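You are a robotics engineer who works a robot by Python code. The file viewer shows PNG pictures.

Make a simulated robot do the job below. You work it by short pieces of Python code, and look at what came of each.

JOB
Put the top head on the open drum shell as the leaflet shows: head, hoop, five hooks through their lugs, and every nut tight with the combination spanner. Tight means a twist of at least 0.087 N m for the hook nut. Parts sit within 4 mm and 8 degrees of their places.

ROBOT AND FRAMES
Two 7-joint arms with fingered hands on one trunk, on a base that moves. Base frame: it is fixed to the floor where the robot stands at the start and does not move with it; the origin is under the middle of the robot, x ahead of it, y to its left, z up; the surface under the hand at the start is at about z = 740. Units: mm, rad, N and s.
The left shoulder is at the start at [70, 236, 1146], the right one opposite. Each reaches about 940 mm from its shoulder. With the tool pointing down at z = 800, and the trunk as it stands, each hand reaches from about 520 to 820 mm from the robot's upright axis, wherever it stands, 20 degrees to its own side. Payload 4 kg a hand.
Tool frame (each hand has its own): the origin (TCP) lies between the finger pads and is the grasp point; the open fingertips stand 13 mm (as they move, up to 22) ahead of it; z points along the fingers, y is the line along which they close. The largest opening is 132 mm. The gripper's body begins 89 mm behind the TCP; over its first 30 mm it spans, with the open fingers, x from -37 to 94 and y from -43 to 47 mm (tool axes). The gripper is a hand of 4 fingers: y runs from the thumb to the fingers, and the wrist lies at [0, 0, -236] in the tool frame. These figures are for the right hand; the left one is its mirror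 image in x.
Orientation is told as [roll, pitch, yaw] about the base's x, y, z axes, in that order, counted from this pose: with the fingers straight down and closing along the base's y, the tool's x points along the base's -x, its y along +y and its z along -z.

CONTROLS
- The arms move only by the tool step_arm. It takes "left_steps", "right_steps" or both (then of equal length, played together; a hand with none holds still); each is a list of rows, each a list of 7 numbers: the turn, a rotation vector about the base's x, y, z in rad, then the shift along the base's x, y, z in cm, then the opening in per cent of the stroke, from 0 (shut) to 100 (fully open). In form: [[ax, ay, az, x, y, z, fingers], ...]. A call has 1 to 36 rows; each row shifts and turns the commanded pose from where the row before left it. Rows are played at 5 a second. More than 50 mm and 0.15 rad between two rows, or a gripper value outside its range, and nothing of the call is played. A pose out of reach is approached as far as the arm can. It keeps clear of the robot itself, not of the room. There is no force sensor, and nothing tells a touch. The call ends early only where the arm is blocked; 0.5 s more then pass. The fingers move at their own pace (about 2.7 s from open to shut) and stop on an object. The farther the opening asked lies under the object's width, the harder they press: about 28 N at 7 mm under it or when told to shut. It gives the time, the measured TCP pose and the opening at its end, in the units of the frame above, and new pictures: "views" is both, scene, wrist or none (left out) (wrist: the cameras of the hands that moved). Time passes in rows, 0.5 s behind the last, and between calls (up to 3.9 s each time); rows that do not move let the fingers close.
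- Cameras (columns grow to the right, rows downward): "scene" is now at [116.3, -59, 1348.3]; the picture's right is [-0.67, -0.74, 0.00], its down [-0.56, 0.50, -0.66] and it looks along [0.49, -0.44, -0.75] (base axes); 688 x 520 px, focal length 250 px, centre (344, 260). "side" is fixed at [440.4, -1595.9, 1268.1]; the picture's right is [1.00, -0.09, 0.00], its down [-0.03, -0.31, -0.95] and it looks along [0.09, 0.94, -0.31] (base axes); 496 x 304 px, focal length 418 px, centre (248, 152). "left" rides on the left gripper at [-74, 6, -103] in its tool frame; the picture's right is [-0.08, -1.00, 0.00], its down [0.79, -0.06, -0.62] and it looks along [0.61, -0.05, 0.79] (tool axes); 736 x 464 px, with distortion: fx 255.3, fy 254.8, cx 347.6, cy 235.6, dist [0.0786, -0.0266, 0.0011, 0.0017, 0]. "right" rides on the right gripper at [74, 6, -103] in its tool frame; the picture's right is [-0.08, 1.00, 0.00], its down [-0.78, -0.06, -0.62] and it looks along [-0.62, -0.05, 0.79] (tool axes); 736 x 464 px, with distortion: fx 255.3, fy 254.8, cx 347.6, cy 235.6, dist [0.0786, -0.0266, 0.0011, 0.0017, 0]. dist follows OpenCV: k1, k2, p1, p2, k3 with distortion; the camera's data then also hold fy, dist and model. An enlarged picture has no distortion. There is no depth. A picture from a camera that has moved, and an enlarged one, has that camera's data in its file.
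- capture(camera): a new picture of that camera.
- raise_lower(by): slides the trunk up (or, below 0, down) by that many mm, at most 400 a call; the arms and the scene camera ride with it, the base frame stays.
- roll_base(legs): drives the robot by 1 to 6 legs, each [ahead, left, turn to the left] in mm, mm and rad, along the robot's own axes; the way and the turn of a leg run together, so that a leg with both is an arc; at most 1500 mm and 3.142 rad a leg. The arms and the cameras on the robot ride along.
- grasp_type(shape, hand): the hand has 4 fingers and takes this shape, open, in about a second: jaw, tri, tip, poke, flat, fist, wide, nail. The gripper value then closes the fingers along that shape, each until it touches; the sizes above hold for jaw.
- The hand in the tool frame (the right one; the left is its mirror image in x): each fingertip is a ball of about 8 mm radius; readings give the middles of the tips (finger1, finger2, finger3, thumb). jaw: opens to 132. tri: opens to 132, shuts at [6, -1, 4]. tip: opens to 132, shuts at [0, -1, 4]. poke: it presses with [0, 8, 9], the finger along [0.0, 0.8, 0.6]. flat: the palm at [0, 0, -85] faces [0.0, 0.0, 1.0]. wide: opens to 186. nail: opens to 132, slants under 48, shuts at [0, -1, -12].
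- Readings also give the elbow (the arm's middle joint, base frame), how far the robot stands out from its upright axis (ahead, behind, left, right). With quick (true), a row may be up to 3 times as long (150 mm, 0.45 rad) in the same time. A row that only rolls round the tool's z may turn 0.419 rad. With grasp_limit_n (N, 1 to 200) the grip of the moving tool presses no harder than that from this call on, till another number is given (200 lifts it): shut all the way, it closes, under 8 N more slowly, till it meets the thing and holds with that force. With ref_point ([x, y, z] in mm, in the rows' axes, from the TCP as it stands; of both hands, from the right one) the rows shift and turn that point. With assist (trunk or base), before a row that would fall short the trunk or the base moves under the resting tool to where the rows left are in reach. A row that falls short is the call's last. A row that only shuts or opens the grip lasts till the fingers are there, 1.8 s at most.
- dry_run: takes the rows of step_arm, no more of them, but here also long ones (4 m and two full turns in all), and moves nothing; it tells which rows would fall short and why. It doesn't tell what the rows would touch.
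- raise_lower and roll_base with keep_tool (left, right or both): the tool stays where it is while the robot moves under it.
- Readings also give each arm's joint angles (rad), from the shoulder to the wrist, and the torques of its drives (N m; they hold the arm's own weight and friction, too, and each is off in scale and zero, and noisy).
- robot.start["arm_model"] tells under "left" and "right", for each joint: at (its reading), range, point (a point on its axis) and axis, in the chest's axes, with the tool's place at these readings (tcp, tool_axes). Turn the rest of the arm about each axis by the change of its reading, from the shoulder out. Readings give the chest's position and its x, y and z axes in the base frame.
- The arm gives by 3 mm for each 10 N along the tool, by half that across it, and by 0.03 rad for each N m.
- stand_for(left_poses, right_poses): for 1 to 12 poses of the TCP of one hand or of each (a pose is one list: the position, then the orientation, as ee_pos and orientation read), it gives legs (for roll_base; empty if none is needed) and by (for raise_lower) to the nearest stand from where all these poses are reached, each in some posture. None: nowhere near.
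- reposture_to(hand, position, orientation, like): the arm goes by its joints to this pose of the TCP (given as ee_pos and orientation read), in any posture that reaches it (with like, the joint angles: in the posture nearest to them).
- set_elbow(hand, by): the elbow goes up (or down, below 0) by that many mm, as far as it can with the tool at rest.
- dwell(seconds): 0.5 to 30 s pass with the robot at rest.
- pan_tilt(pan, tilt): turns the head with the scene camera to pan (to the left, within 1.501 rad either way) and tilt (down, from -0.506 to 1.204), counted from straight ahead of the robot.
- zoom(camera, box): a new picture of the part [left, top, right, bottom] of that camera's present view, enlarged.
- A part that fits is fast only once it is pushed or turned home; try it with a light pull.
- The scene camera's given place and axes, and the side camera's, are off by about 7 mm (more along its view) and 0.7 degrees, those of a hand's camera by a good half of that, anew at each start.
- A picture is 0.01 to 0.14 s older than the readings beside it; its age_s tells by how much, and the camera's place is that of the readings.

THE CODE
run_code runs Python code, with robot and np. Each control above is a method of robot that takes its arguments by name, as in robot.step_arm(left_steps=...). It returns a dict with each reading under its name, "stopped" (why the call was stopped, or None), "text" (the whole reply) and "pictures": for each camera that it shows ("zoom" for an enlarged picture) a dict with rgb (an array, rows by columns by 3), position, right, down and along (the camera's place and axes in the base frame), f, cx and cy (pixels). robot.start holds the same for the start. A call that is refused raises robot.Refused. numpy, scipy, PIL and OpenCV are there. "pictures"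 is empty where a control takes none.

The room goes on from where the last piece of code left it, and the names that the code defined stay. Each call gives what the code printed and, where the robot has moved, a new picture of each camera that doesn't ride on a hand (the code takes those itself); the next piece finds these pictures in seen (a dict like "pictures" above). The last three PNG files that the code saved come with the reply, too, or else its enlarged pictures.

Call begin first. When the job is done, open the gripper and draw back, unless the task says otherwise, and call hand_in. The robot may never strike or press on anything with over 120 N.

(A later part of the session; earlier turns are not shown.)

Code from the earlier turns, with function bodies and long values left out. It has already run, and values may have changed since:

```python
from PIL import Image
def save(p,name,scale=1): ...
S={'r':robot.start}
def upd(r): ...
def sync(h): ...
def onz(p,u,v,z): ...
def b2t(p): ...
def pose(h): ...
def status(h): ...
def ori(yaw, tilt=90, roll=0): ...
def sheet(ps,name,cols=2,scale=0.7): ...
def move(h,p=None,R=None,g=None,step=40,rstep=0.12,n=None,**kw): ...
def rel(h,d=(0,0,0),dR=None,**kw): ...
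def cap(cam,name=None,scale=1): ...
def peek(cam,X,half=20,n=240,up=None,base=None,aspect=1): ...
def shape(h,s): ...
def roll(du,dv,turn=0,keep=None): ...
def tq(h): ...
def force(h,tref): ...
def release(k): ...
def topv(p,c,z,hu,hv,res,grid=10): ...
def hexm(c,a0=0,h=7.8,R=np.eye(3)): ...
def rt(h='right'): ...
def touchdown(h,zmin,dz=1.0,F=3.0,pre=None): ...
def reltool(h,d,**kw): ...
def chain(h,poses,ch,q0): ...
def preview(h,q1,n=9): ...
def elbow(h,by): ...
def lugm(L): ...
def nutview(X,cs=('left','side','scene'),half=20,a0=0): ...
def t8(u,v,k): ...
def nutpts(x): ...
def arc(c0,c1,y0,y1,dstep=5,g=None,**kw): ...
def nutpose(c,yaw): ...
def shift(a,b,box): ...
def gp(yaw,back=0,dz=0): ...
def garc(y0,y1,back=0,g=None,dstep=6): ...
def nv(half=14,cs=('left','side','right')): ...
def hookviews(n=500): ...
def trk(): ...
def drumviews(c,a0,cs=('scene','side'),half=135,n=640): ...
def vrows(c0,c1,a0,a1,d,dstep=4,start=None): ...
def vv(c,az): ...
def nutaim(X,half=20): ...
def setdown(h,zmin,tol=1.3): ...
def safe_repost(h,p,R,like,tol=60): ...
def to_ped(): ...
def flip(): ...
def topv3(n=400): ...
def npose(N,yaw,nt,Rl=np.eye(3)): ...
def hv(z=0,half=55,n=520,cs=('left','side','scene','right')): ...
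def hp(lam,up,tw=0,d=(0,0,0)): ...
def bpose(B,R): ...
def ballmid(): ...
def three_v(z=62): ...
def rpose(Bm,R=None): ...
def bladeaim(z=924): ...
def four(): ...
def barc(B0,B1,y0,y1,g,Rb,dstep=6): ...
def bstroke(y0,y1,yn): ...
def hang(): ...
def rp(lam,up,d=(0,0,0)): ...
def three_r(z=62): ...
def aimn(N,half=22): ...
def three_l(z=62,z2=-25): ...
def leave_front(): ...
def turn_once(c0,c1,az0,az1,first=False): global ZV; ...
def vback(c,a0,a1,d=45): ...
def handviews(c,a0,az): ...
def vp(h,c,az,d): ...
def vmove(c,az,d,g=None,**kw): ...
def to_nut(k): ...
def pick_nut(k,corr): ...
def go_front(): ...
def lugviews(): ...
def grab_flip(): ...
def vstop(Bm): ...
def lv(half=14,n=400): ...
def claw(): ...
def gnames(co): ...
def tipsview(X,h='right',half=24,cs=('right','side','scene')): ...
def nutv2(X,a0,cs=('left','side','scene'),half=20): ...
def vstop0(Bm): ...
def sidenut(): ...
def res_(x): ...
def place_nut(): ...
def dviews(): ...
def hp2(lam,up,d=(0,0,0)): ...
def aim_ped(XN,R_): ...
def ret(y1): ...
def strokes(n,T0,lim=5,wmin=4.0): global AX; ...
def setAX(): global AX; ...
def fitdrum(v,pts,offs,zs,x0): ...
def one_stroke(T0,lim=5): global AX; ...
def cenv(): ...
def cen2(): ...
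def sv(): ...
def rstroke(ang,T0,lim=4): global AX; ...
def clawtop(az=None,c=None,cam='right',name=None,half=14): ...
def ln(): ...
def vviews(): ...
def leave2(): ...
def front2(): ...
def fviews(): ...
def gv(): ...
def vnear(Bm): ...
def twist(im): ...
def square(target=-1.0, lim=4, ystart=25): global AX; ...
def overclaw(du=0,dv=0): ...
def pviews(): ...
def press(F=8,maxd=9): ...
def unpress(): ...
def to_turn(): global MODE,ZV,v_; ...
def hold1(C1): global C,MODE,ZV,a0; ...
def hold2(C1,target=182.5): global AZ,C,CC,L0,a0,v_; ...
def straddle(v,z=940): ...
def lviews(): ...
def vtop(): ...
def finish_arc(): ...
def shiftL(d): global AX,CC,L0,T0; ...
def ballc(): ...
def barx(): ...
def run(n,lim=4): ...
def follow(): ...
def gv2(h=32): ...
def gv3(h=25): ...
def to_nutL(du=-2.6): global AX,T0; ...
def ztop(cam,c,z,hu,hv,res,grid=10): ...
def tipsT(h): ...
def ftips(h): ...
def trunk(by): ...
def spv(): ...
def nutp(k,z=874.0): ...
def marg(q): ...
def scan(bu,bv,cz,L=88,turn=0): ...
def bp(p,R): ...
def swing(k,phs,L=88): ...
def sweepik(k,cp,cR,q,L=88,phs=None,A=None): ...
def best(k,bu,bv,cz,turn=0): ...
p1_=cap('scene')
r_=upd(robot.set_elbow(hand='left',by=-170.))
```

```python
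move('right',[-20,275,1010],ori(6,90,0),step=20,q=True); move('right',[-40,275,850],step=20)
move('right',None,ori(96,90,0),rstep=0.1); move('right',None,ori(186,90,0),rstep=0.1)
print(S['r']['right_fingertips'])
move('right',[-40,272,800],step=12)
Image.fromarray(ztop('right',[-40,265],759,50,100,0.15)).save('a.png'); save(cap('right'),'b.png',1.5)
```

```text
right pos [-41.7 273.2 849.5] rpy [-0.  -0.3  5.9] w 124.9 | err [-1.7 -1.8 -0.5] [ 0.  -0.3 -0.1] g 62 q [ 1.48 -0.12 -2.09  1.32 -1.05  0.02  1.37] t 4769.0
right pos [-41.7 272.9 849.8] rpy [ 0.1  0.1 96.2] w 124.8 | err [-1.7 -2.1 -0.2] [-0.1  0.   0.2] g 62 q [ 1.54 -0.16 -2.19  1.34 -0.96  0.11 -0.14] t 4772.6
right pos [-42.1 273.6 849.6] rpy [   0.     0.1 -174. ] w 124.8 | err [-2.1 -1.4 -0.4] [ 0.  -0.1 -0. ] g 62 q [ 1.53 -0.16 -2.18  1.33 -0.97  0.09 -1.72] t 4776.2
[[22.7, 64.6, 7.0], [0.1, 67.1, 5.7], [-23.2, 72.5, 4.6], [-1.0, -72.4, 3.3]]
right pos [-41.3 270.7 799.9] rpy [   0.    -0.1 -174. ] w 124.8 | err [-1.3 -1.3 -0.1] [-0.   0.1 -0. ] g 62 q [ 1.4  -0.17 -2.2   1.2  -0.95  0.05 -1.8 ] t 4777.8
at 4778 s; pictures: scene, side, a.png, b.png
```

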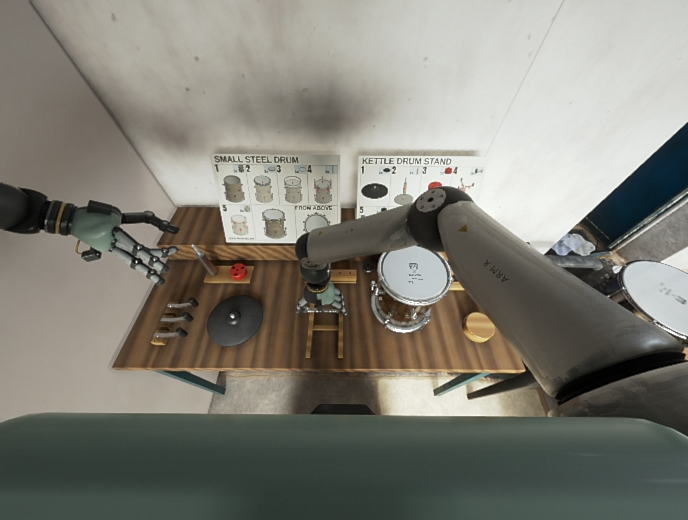

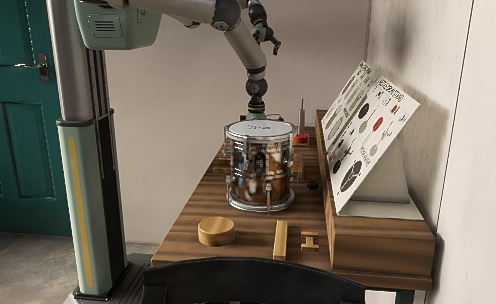

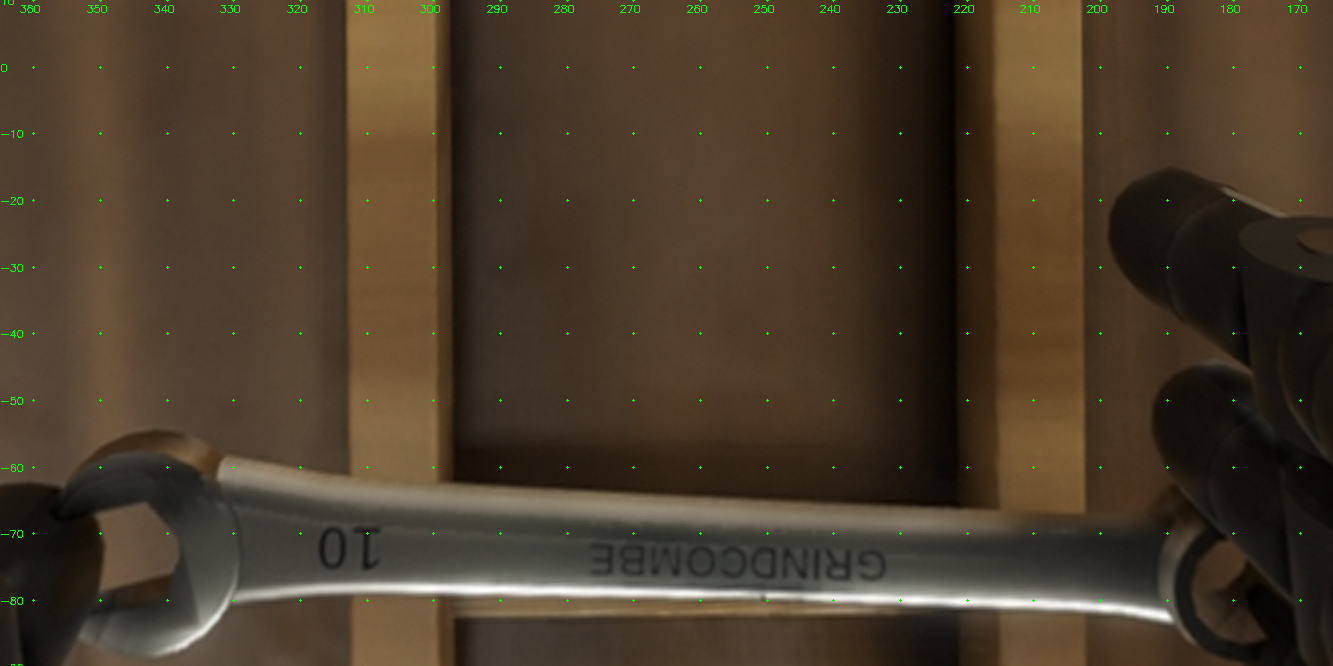

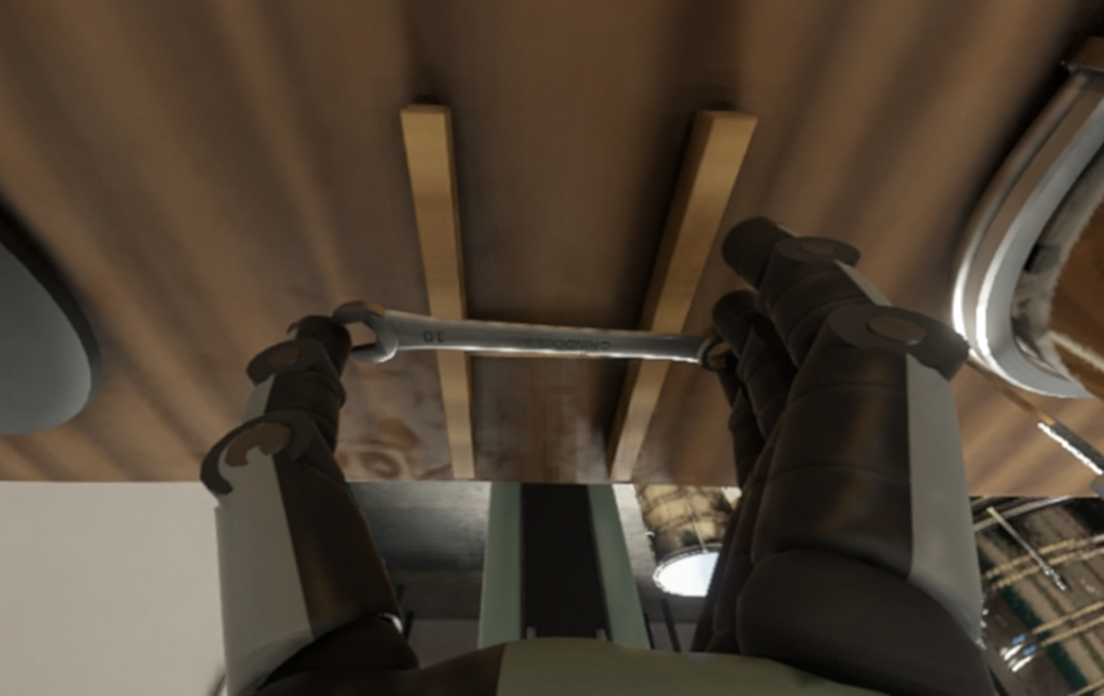

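```python
move('right',[-30,253.5,776],ori(185,90,0),step=8)
ft=ftips('right'); print(ft.round(1))
Image.fromarray(ztop('right',[-30,255],755.5,50,100,0.15)).save('a.png')
sheet([peek('right',ft[3]+[0,-10,-8],25,500),peek('right',ft[1]+[10,10,-8],35,500),peek('scene',[-30,255,765],90,500)],'b.png',3,1)
```

```text
right pos [-31.  251.5 776.3] rpy [   0.1   -0.2 -174.6] w 124.8 | err [-1.  -2.   0.3] [-0.1  0.2  0.4] g 62 q [ 1.34 -0.13 -2.18  1.13 -0.95  0.02 -1.89] t 4779.0
[[ -2.4 189.3 769.4]
 [-24.6 184.7 770.7]
 [-47.3 177.1 771.9]
 [-38.8 323.5 772.9]]
at 4779 s; pictures: scene, side, a.png, b.png
```

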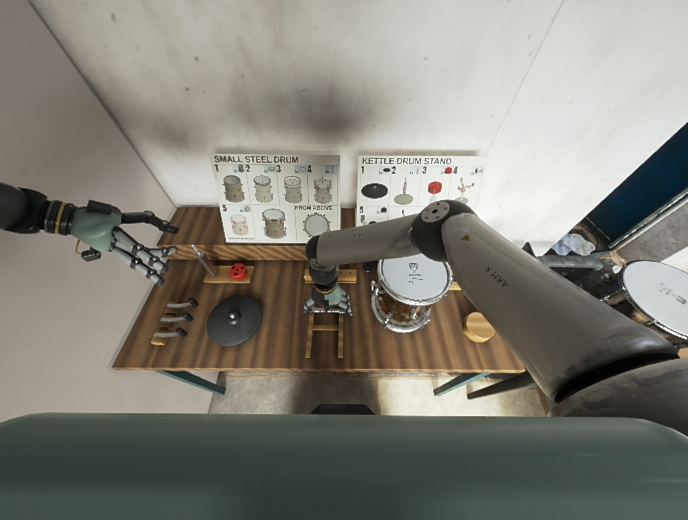

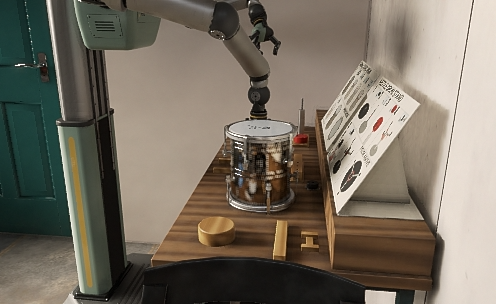

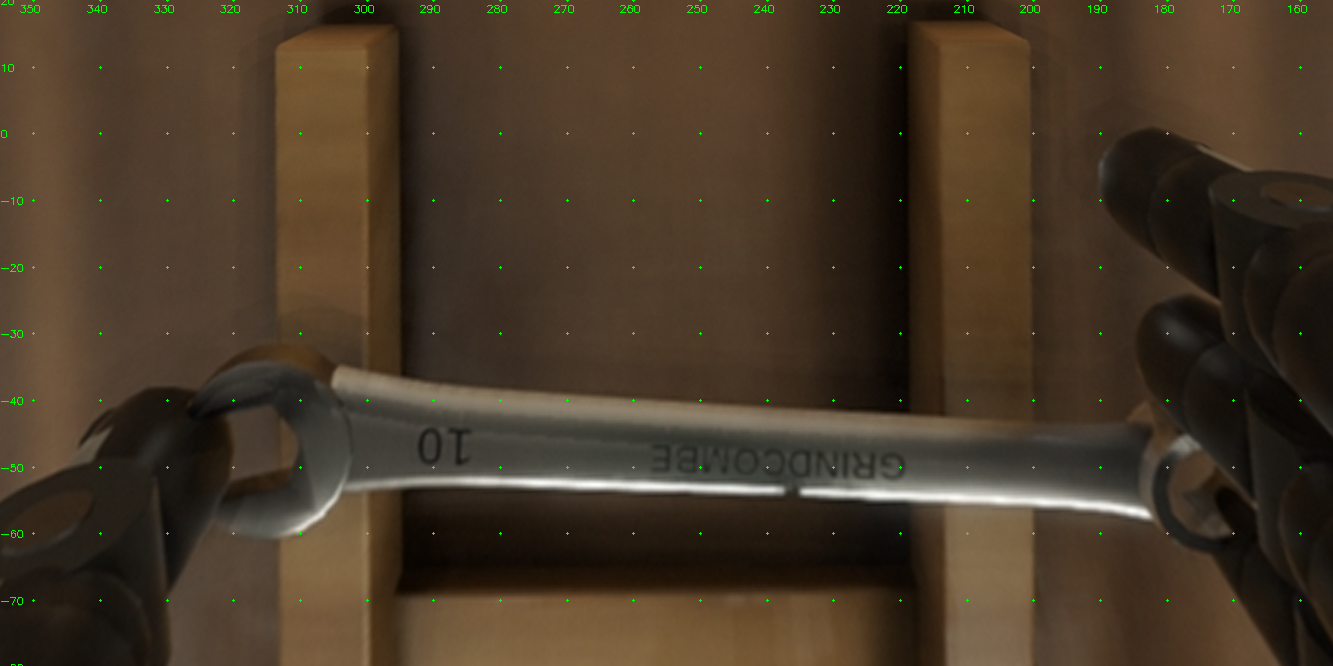

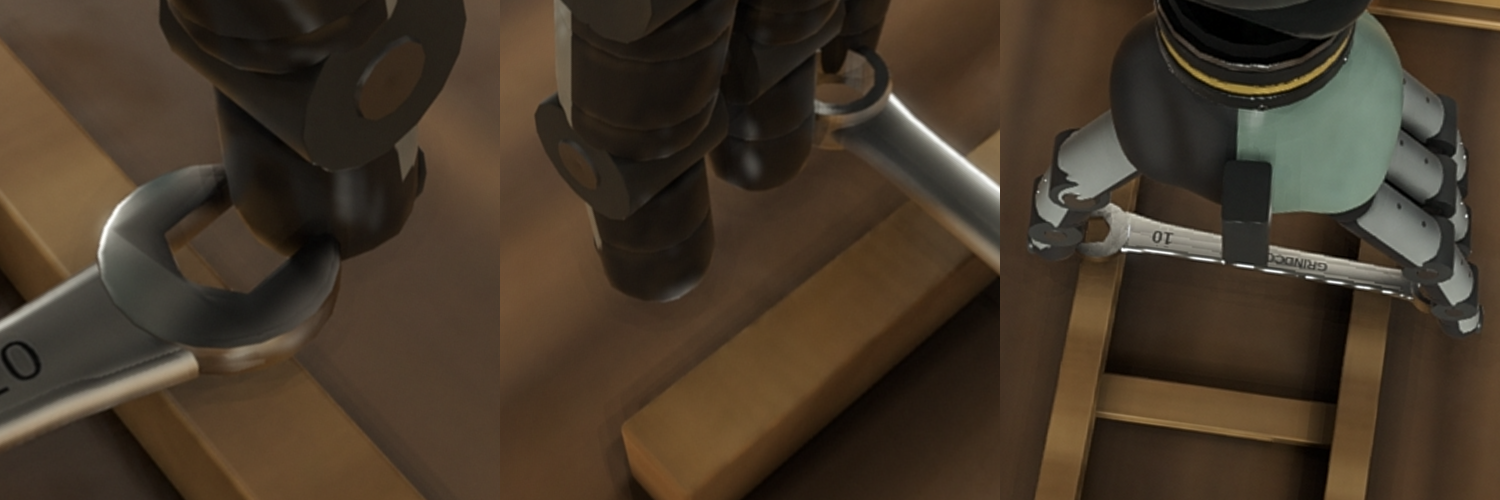

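```python
move('right',[-28,254.2,765],step=4)
setdown('right',761)
ft=ftips('right'); print(ft.round(1))
sheet([peek('right',ft[3]+[0,-10,-2],25,500),peek('right',ft[1]+[10,10,-2],35,500),peek('scene',[-30,255,765],90,500)],'b.png',3,1)
```

```text
right pos [-30.2 253.2 764.8] rpy [   0.1   -0.2 -174.6] w 124.8 | err [-2.2 -1.  -0.2] [-0.1  0.2  0.4] g 62 q [ 1.31 -0.15 -2.2   1.09 -0.94  0.02 -1.91] t 4779.8
z 764.0 762.8 f -0.2 | z 763.0 763.1 f -0.3 | z 762.0 762.8 f 2.4 | z 761.0 763.0 f 4.7 | 
[[ -0.  192.  755.9]
 [-22.3 187.4 757.3]
 [-44.9 177.9 758.6]
 [-36.4 326.2 759.7]]
at 4781 s; pictures: scene, side, b.png
```

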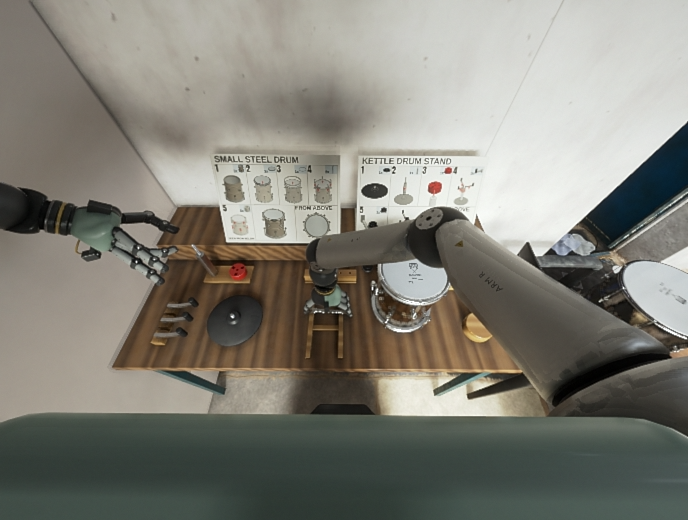

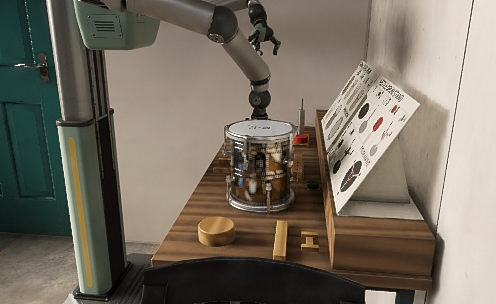

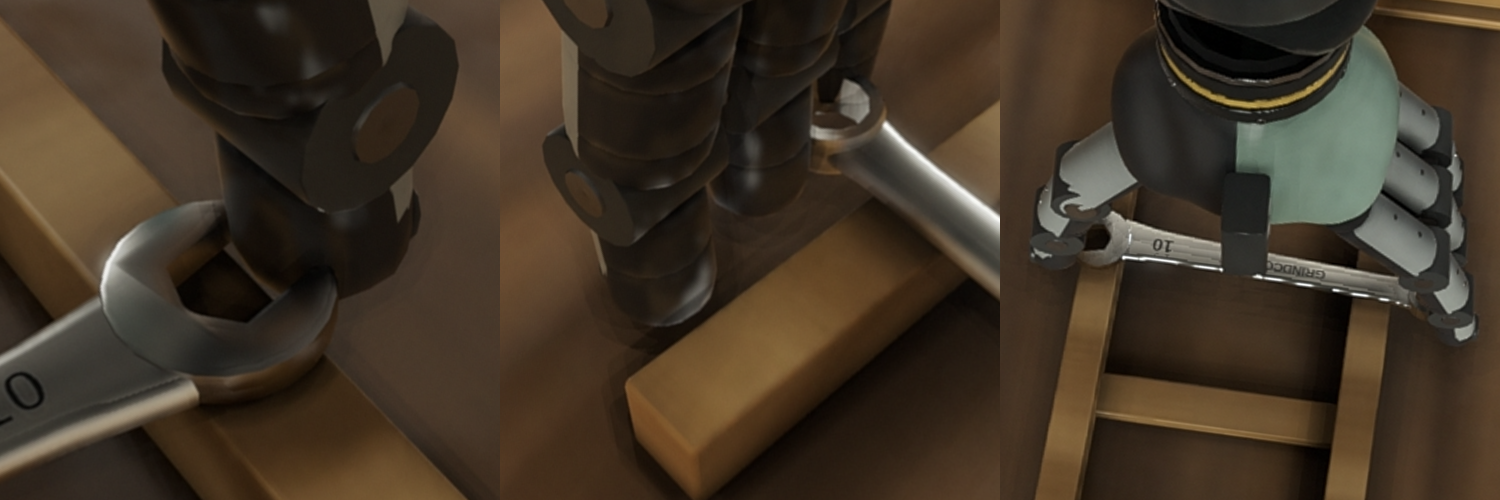

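```python
rel('right',[0,0,0.7],n=1,q=True)
move('right',g=77,n=6,q=True); move('right',n=2,q=True); print(ftips('right').round(1))
rel('right',[0,0,12],step=4,q=True); rel('right',[0,8,45],step=15,q=True)
shape('right','jaw'); move('right',g=25,n=8,q=True,grasp_limit_n=8)
move('right',[-35,255,800],ori(86,90,0),rstep=0.12)
Image.fromarray(ztop('right',[-35,255],759,40,90,0.13)).save('a.png'); save(cap('right'),'b.png',1.5); print(S['r']['right_fingertips'])
```

```text
[[  0.2 175.6 758.2]
 [-22.6 175.  757.8]
 [-45.5 171.9 758.6]
 [-37.2 334.9 759.3]]
right pos [-37.  254.9 799.5] rpy [-0.1  0.  86.1] w 34.1 | err [-2.  -0.1 -0.5] [-0.  -0.1  0.1] g 25 q [ 1.17 -0.02 -1.76  1.14 -1.23 -0.29 -0.35] t 4795.4
[[22.4, 24.2, 5.2], [0.4, 24.0, 4.6], [-23.1, 24.1, 4.8], [0.3, -27.0, 2.8]]
at 4795 s; pictures: scene, side, a.png, b.png
```

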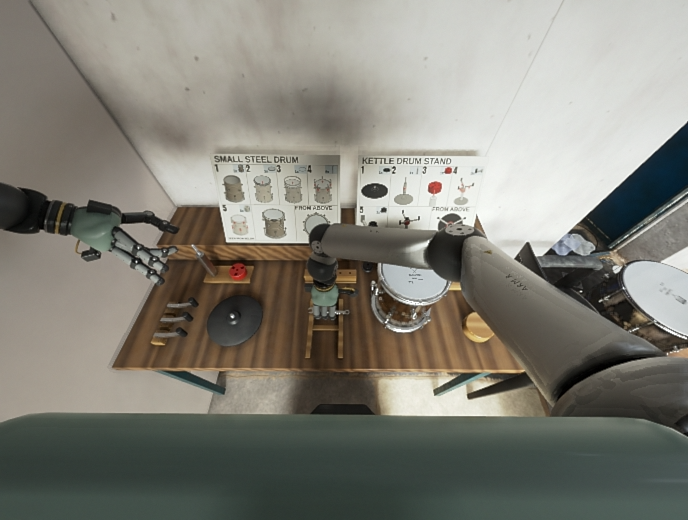

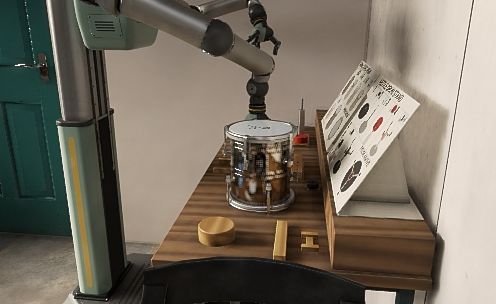

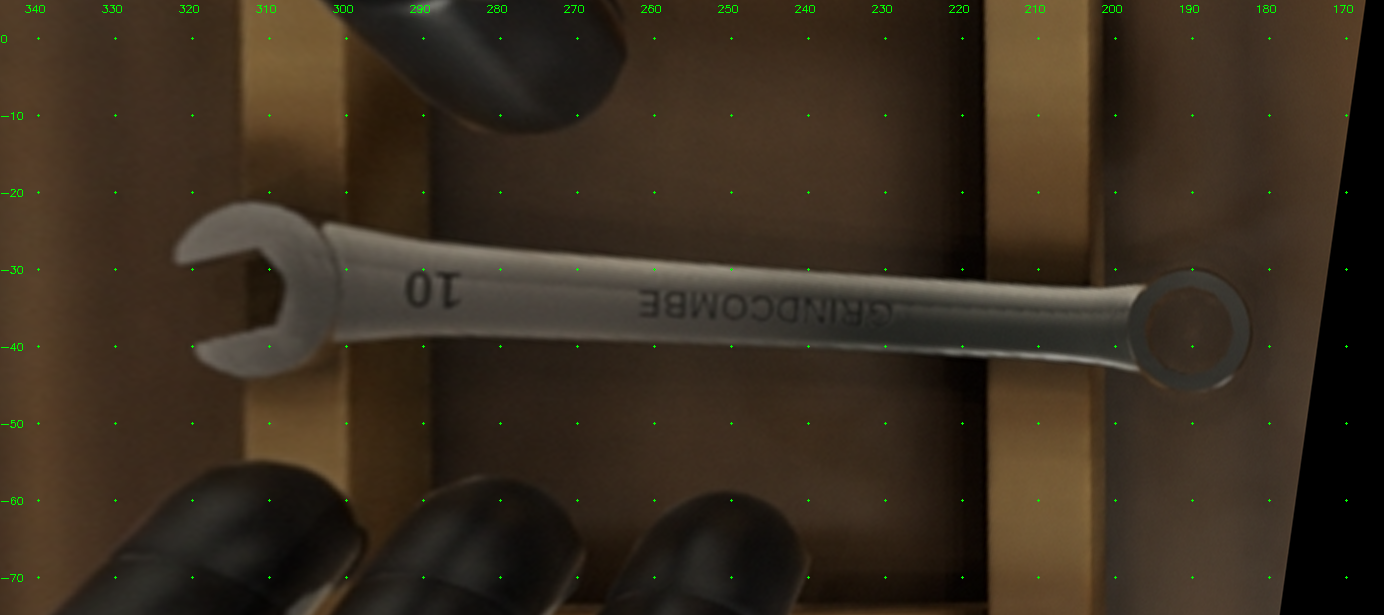

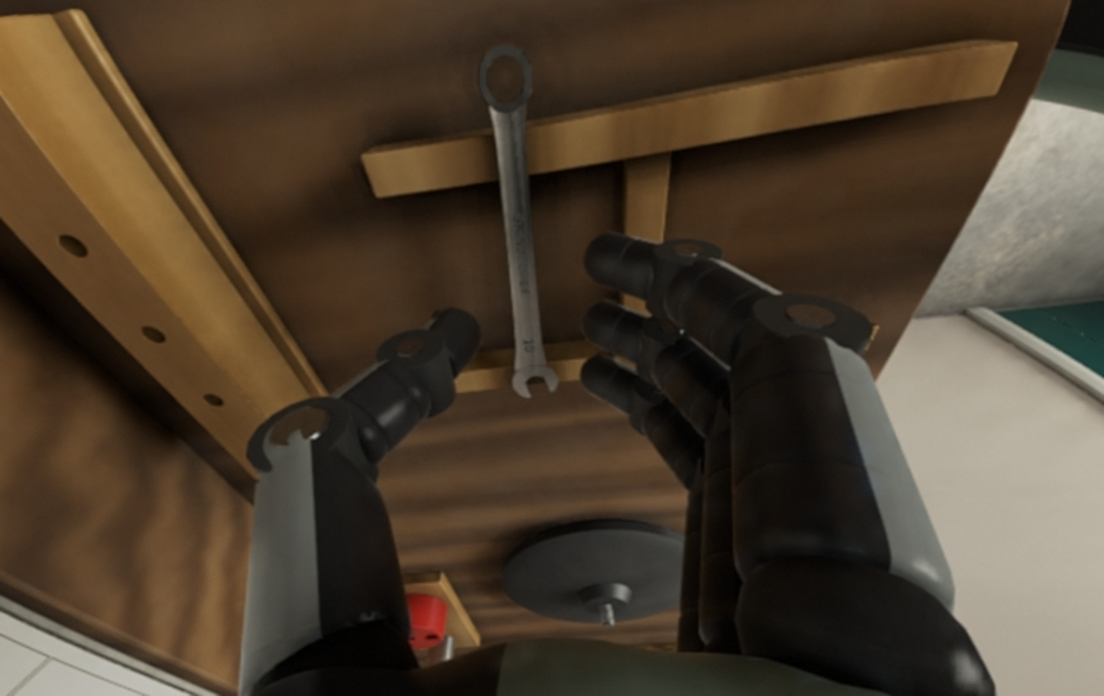

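```python
move('right',[-34.6,251,775],ori(87.6,90,0),g=19,step=8,q=True)
move('right',[-34.6,251,762],step=4)
ft=ftips('right'); print(ft.round(1))
Image.fromarray(ztop('right',[-35,255],758.5,40,90,0.13)).save('a.png')
sheet([peek('right',[-35,250,758],45,600),peek('scene',[-35,255,765],60,600),peek('left',[-35,255,765],60,600)],'b.png',3,1)
```

```text
right pos [-36.9 248.4 762.7] rpy [-0.1 -0.1 87.9] w 24.0 | err [-2.3 -2.6  0.7] [ 0.1 -0.1  0.3] g 19 q [ 1.12 -0.04 -1.81  1.04 -1.15 -0.28 -0.45] t 4797.8
[[-59.1 226.9 758.2]
 [-57.  249.2 757.1]
 [-56.8 272.4 757.6]
 [-14.7 247.4 758.7]]
at 4798 s; pictures: scene, side, a.png, b.png
```

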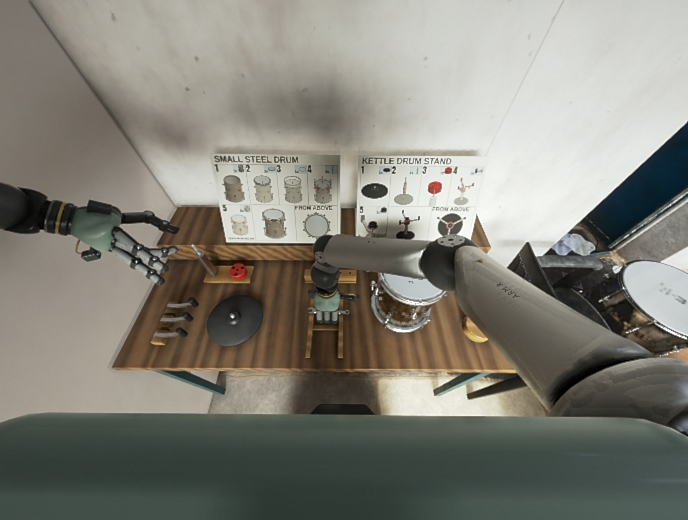

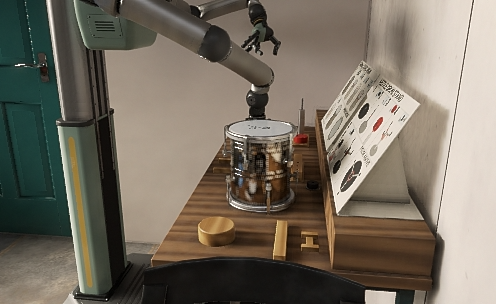

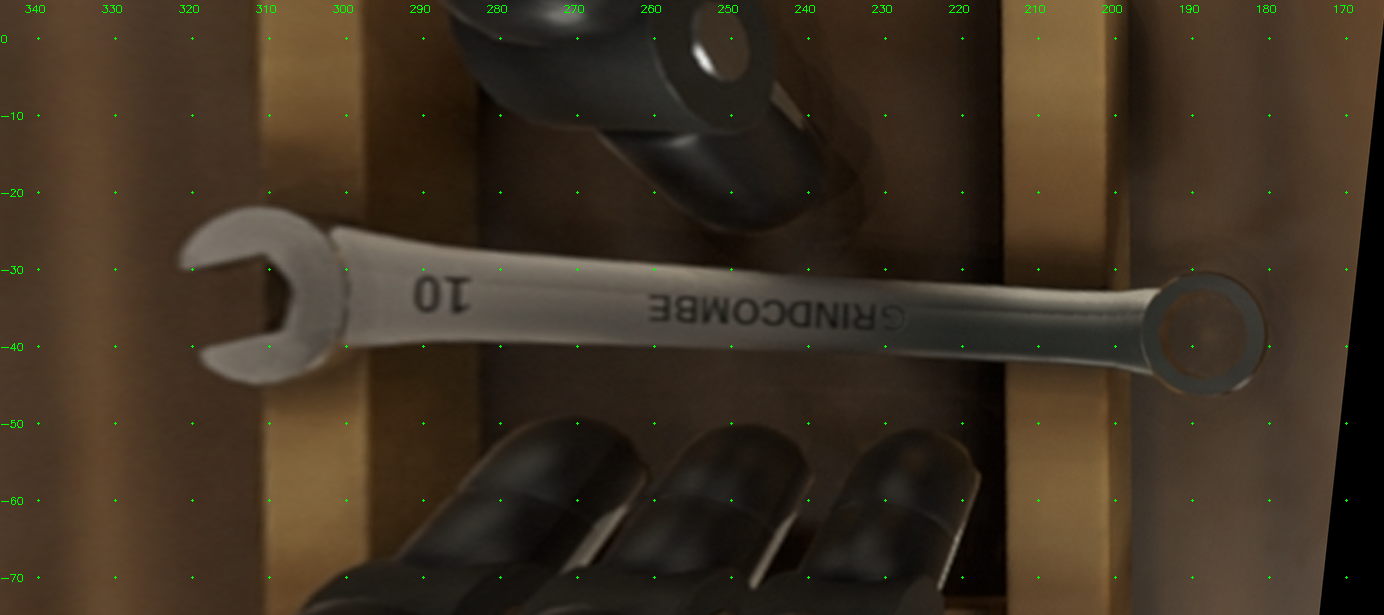

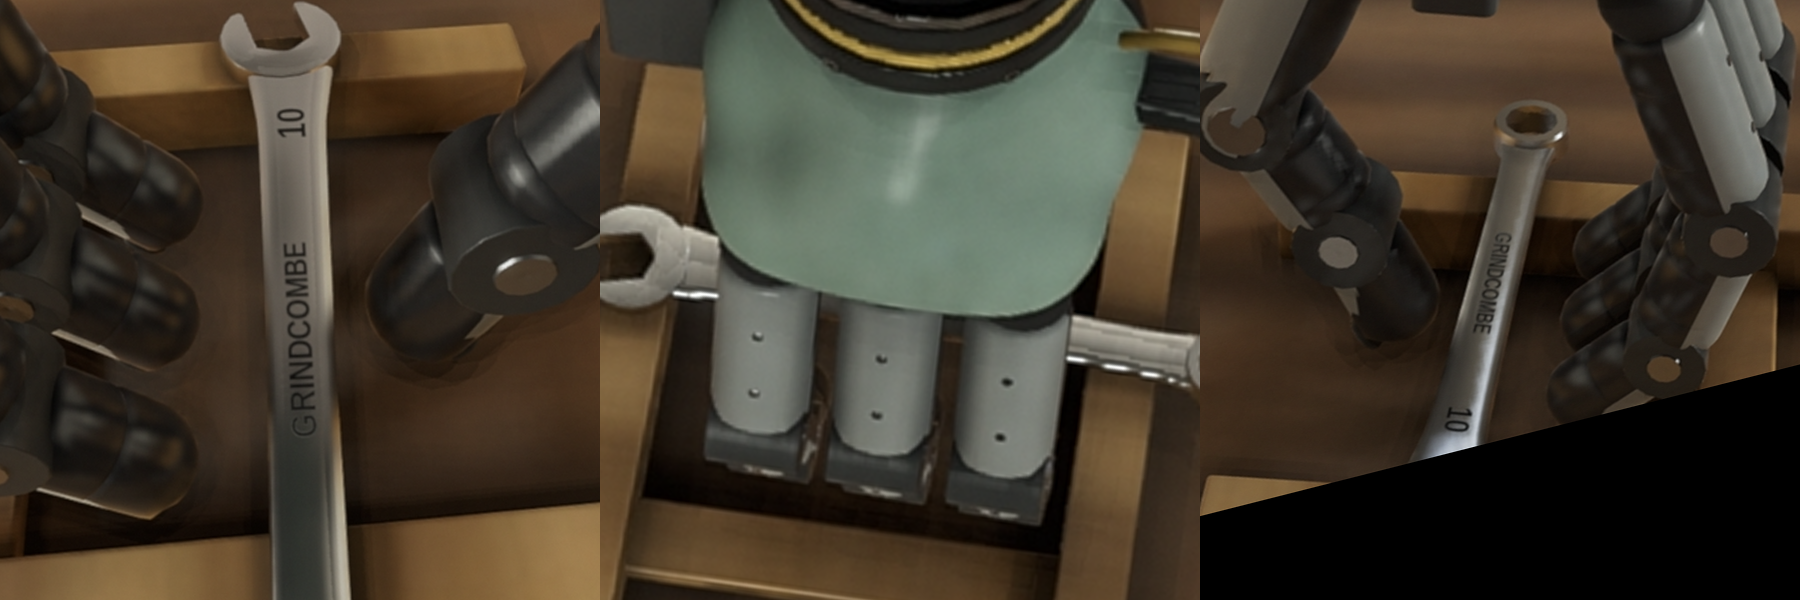

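```python
rel('right',[2.3,-1,-0.7],n=2,q=True)
move('right',g=0,n=10,q=True,grasp_limit_n=8); move('right',n=4)
print(S['r']['right_fingertips'])
def gview(name='b.png'):
    p_,R_=pose('right'); c_=p_+R_@[0,0,4.5]
    sheet([peek('right',c_,45,600),peek('right',p_+R_@[-70,0,4.5],28,600),peek('left',c_,60,600)],name,3,1)
gview()
```

```text
right pos [-34.7 248.7 761.5] rpy [-0.1 -0.1 87.9] w 5.4 | err [-2.4 -1.3  0.2] [ 0.1 -0.1  0.3] g 0 q [ 1.12 -0.04 -1.81  1.04 -1.15 -0.28 -0.46] t 4802.2
[[22.6, 10.0, 5.6], [-0.6, 9.9, 6.7], [-23.1, 11.0, 4.4], [0.0, -13.4, 4.0]]
at 4802 s; pictures: scene, side, b.png
```

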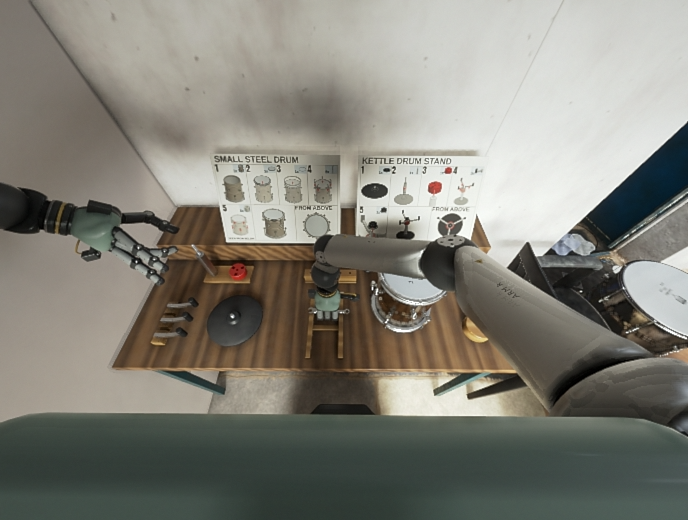

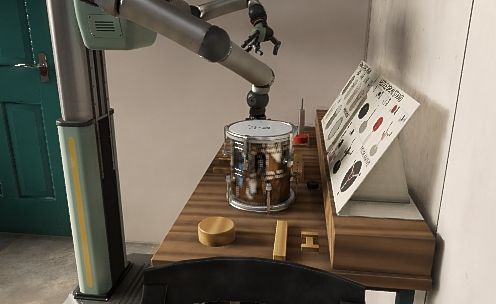

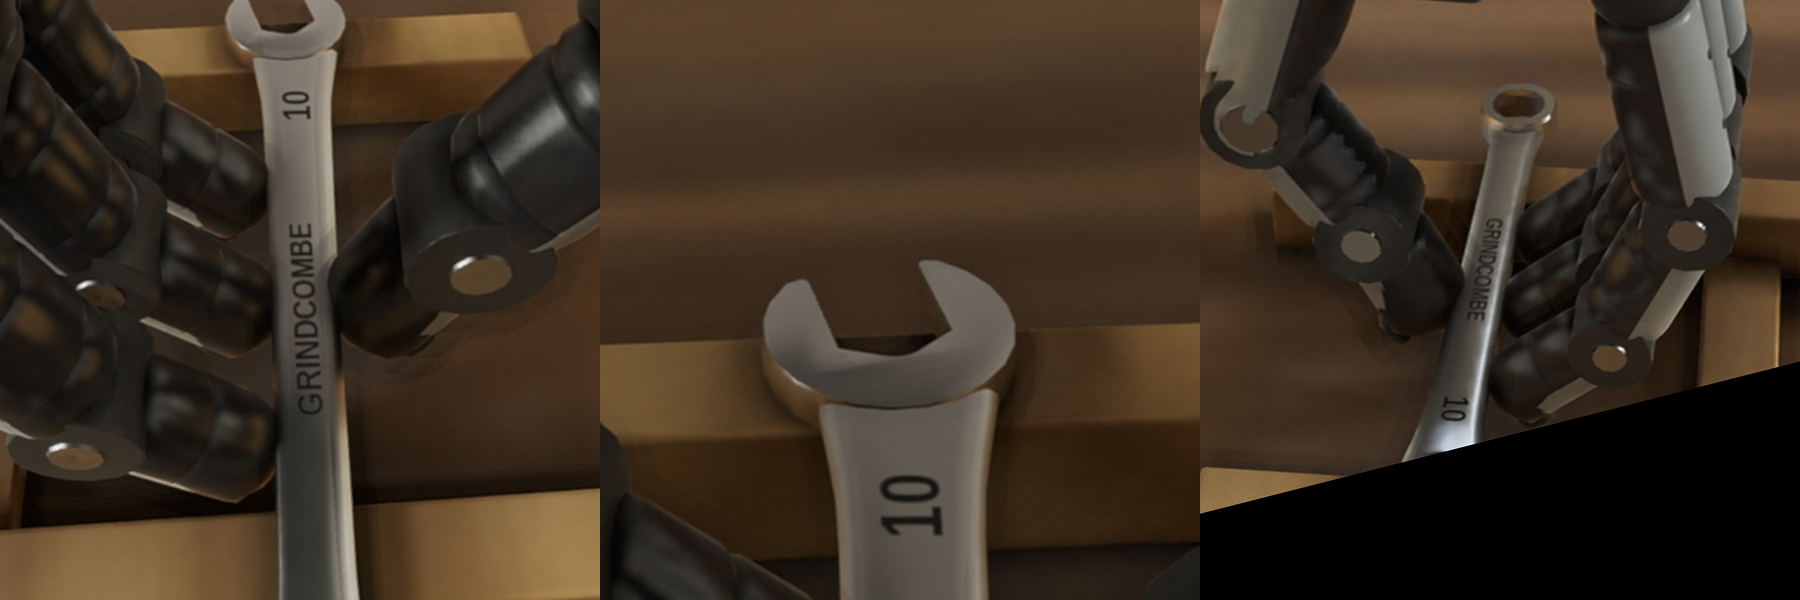

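```python
rel('right',[0,0,7],step=3); gview('a.png')
rel('right',[0,20.5,0],step=7,q=True); rel('right',[0,0,-4],step=2)
Image.fromarray(ztop('right',[-35,265],755.5,40,80,0.13)).save('b.png')
```

```text
right pos [-35.1 248.4 769.1] rpy [-0.1 -0.1 87.9] w 5.4 | err [-2.8 -1.6  0.8] [ 0.1 -0.1  0.3] g 0 q [ 1.13 -0.04 -1.8   1.06 -1.16 -0.28 -0.44] t 4803.1
right pos [-34.5 268.5 764. ] rpy [-0.1 -0.1 87.9] w 5.3 | err [-2.2 -2.  -0.3] [ 0.1 -0.1  0.3] g 0 q [ 1.12 -0.1  -1.81  0.97 -1.16 -0.27 -0.46] t 4804.7
at 4805 s; pictures: scene, side, a.png, b.png
```

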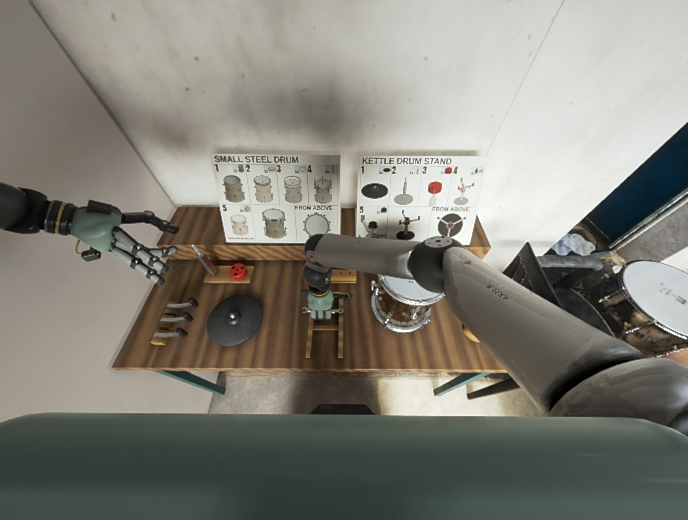

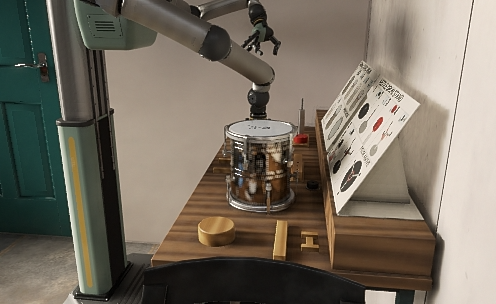

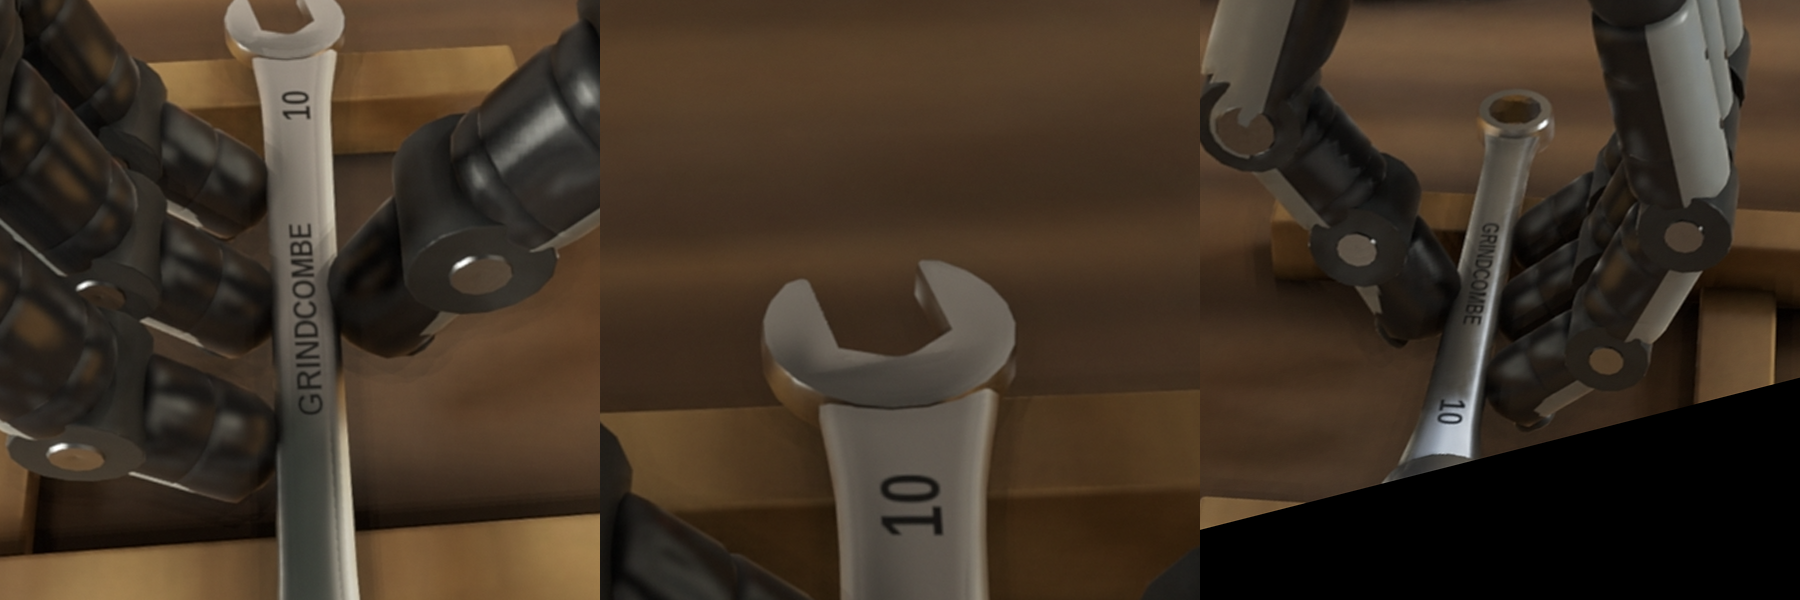

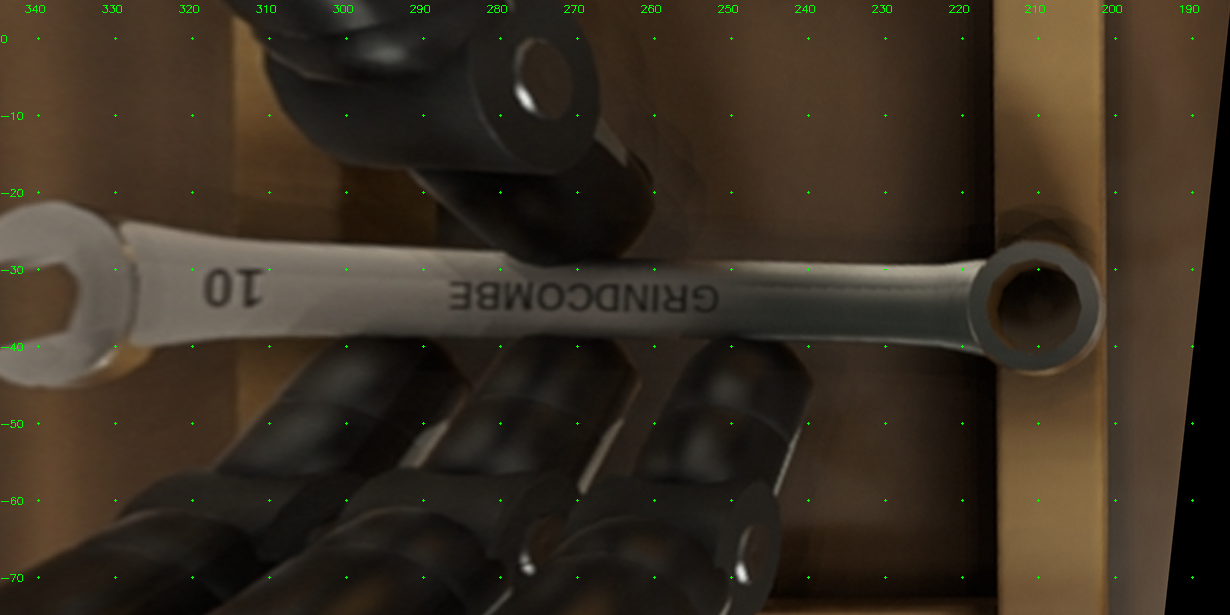

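```python
rel('right',[0,-0.6,0],n=1,q=True)
t1_=tq('right')
for i in range(2):
    rel('right',[0,0,-1],n=1,q=True); print(pose('right')[0].round(1),force('right',t1_).round(1))
move('right',g=17,n=4,q=True); move('right',n=2,q=True)
rel('right',[0,-20,0],step=7)
print(ftips('right').round(1))
Image.fromarray(ztop('right',[-35,268],759.5,40,80,0.13)).save('b.png'); gview('a.png')
```

```text
[-34.3 267.2 763.6] [-0.3 -0.3  0.4]
[-34.1 267.6 763.2] [ 0.  -0.4  1.2]
right pos [-34.4 247.9 762.1] rpy [-0.1 -0.1 87.8] w 21.0 | err [-2.1 -2.  -0.2] [ 0.1 -0.1  0.2] g 17 q [ 1.12 -0.04 -1.8   1.04 -1.15 -0.29 -0.46] t 4809.2
[[-55.  226.  756.7]
 [-53.  248.6 757.3]
 [-52.7 271.7 756.7]
 [-14.  247.2 757.6]]
at 4809 s; pictures: scene, side, b.png, a.png
```

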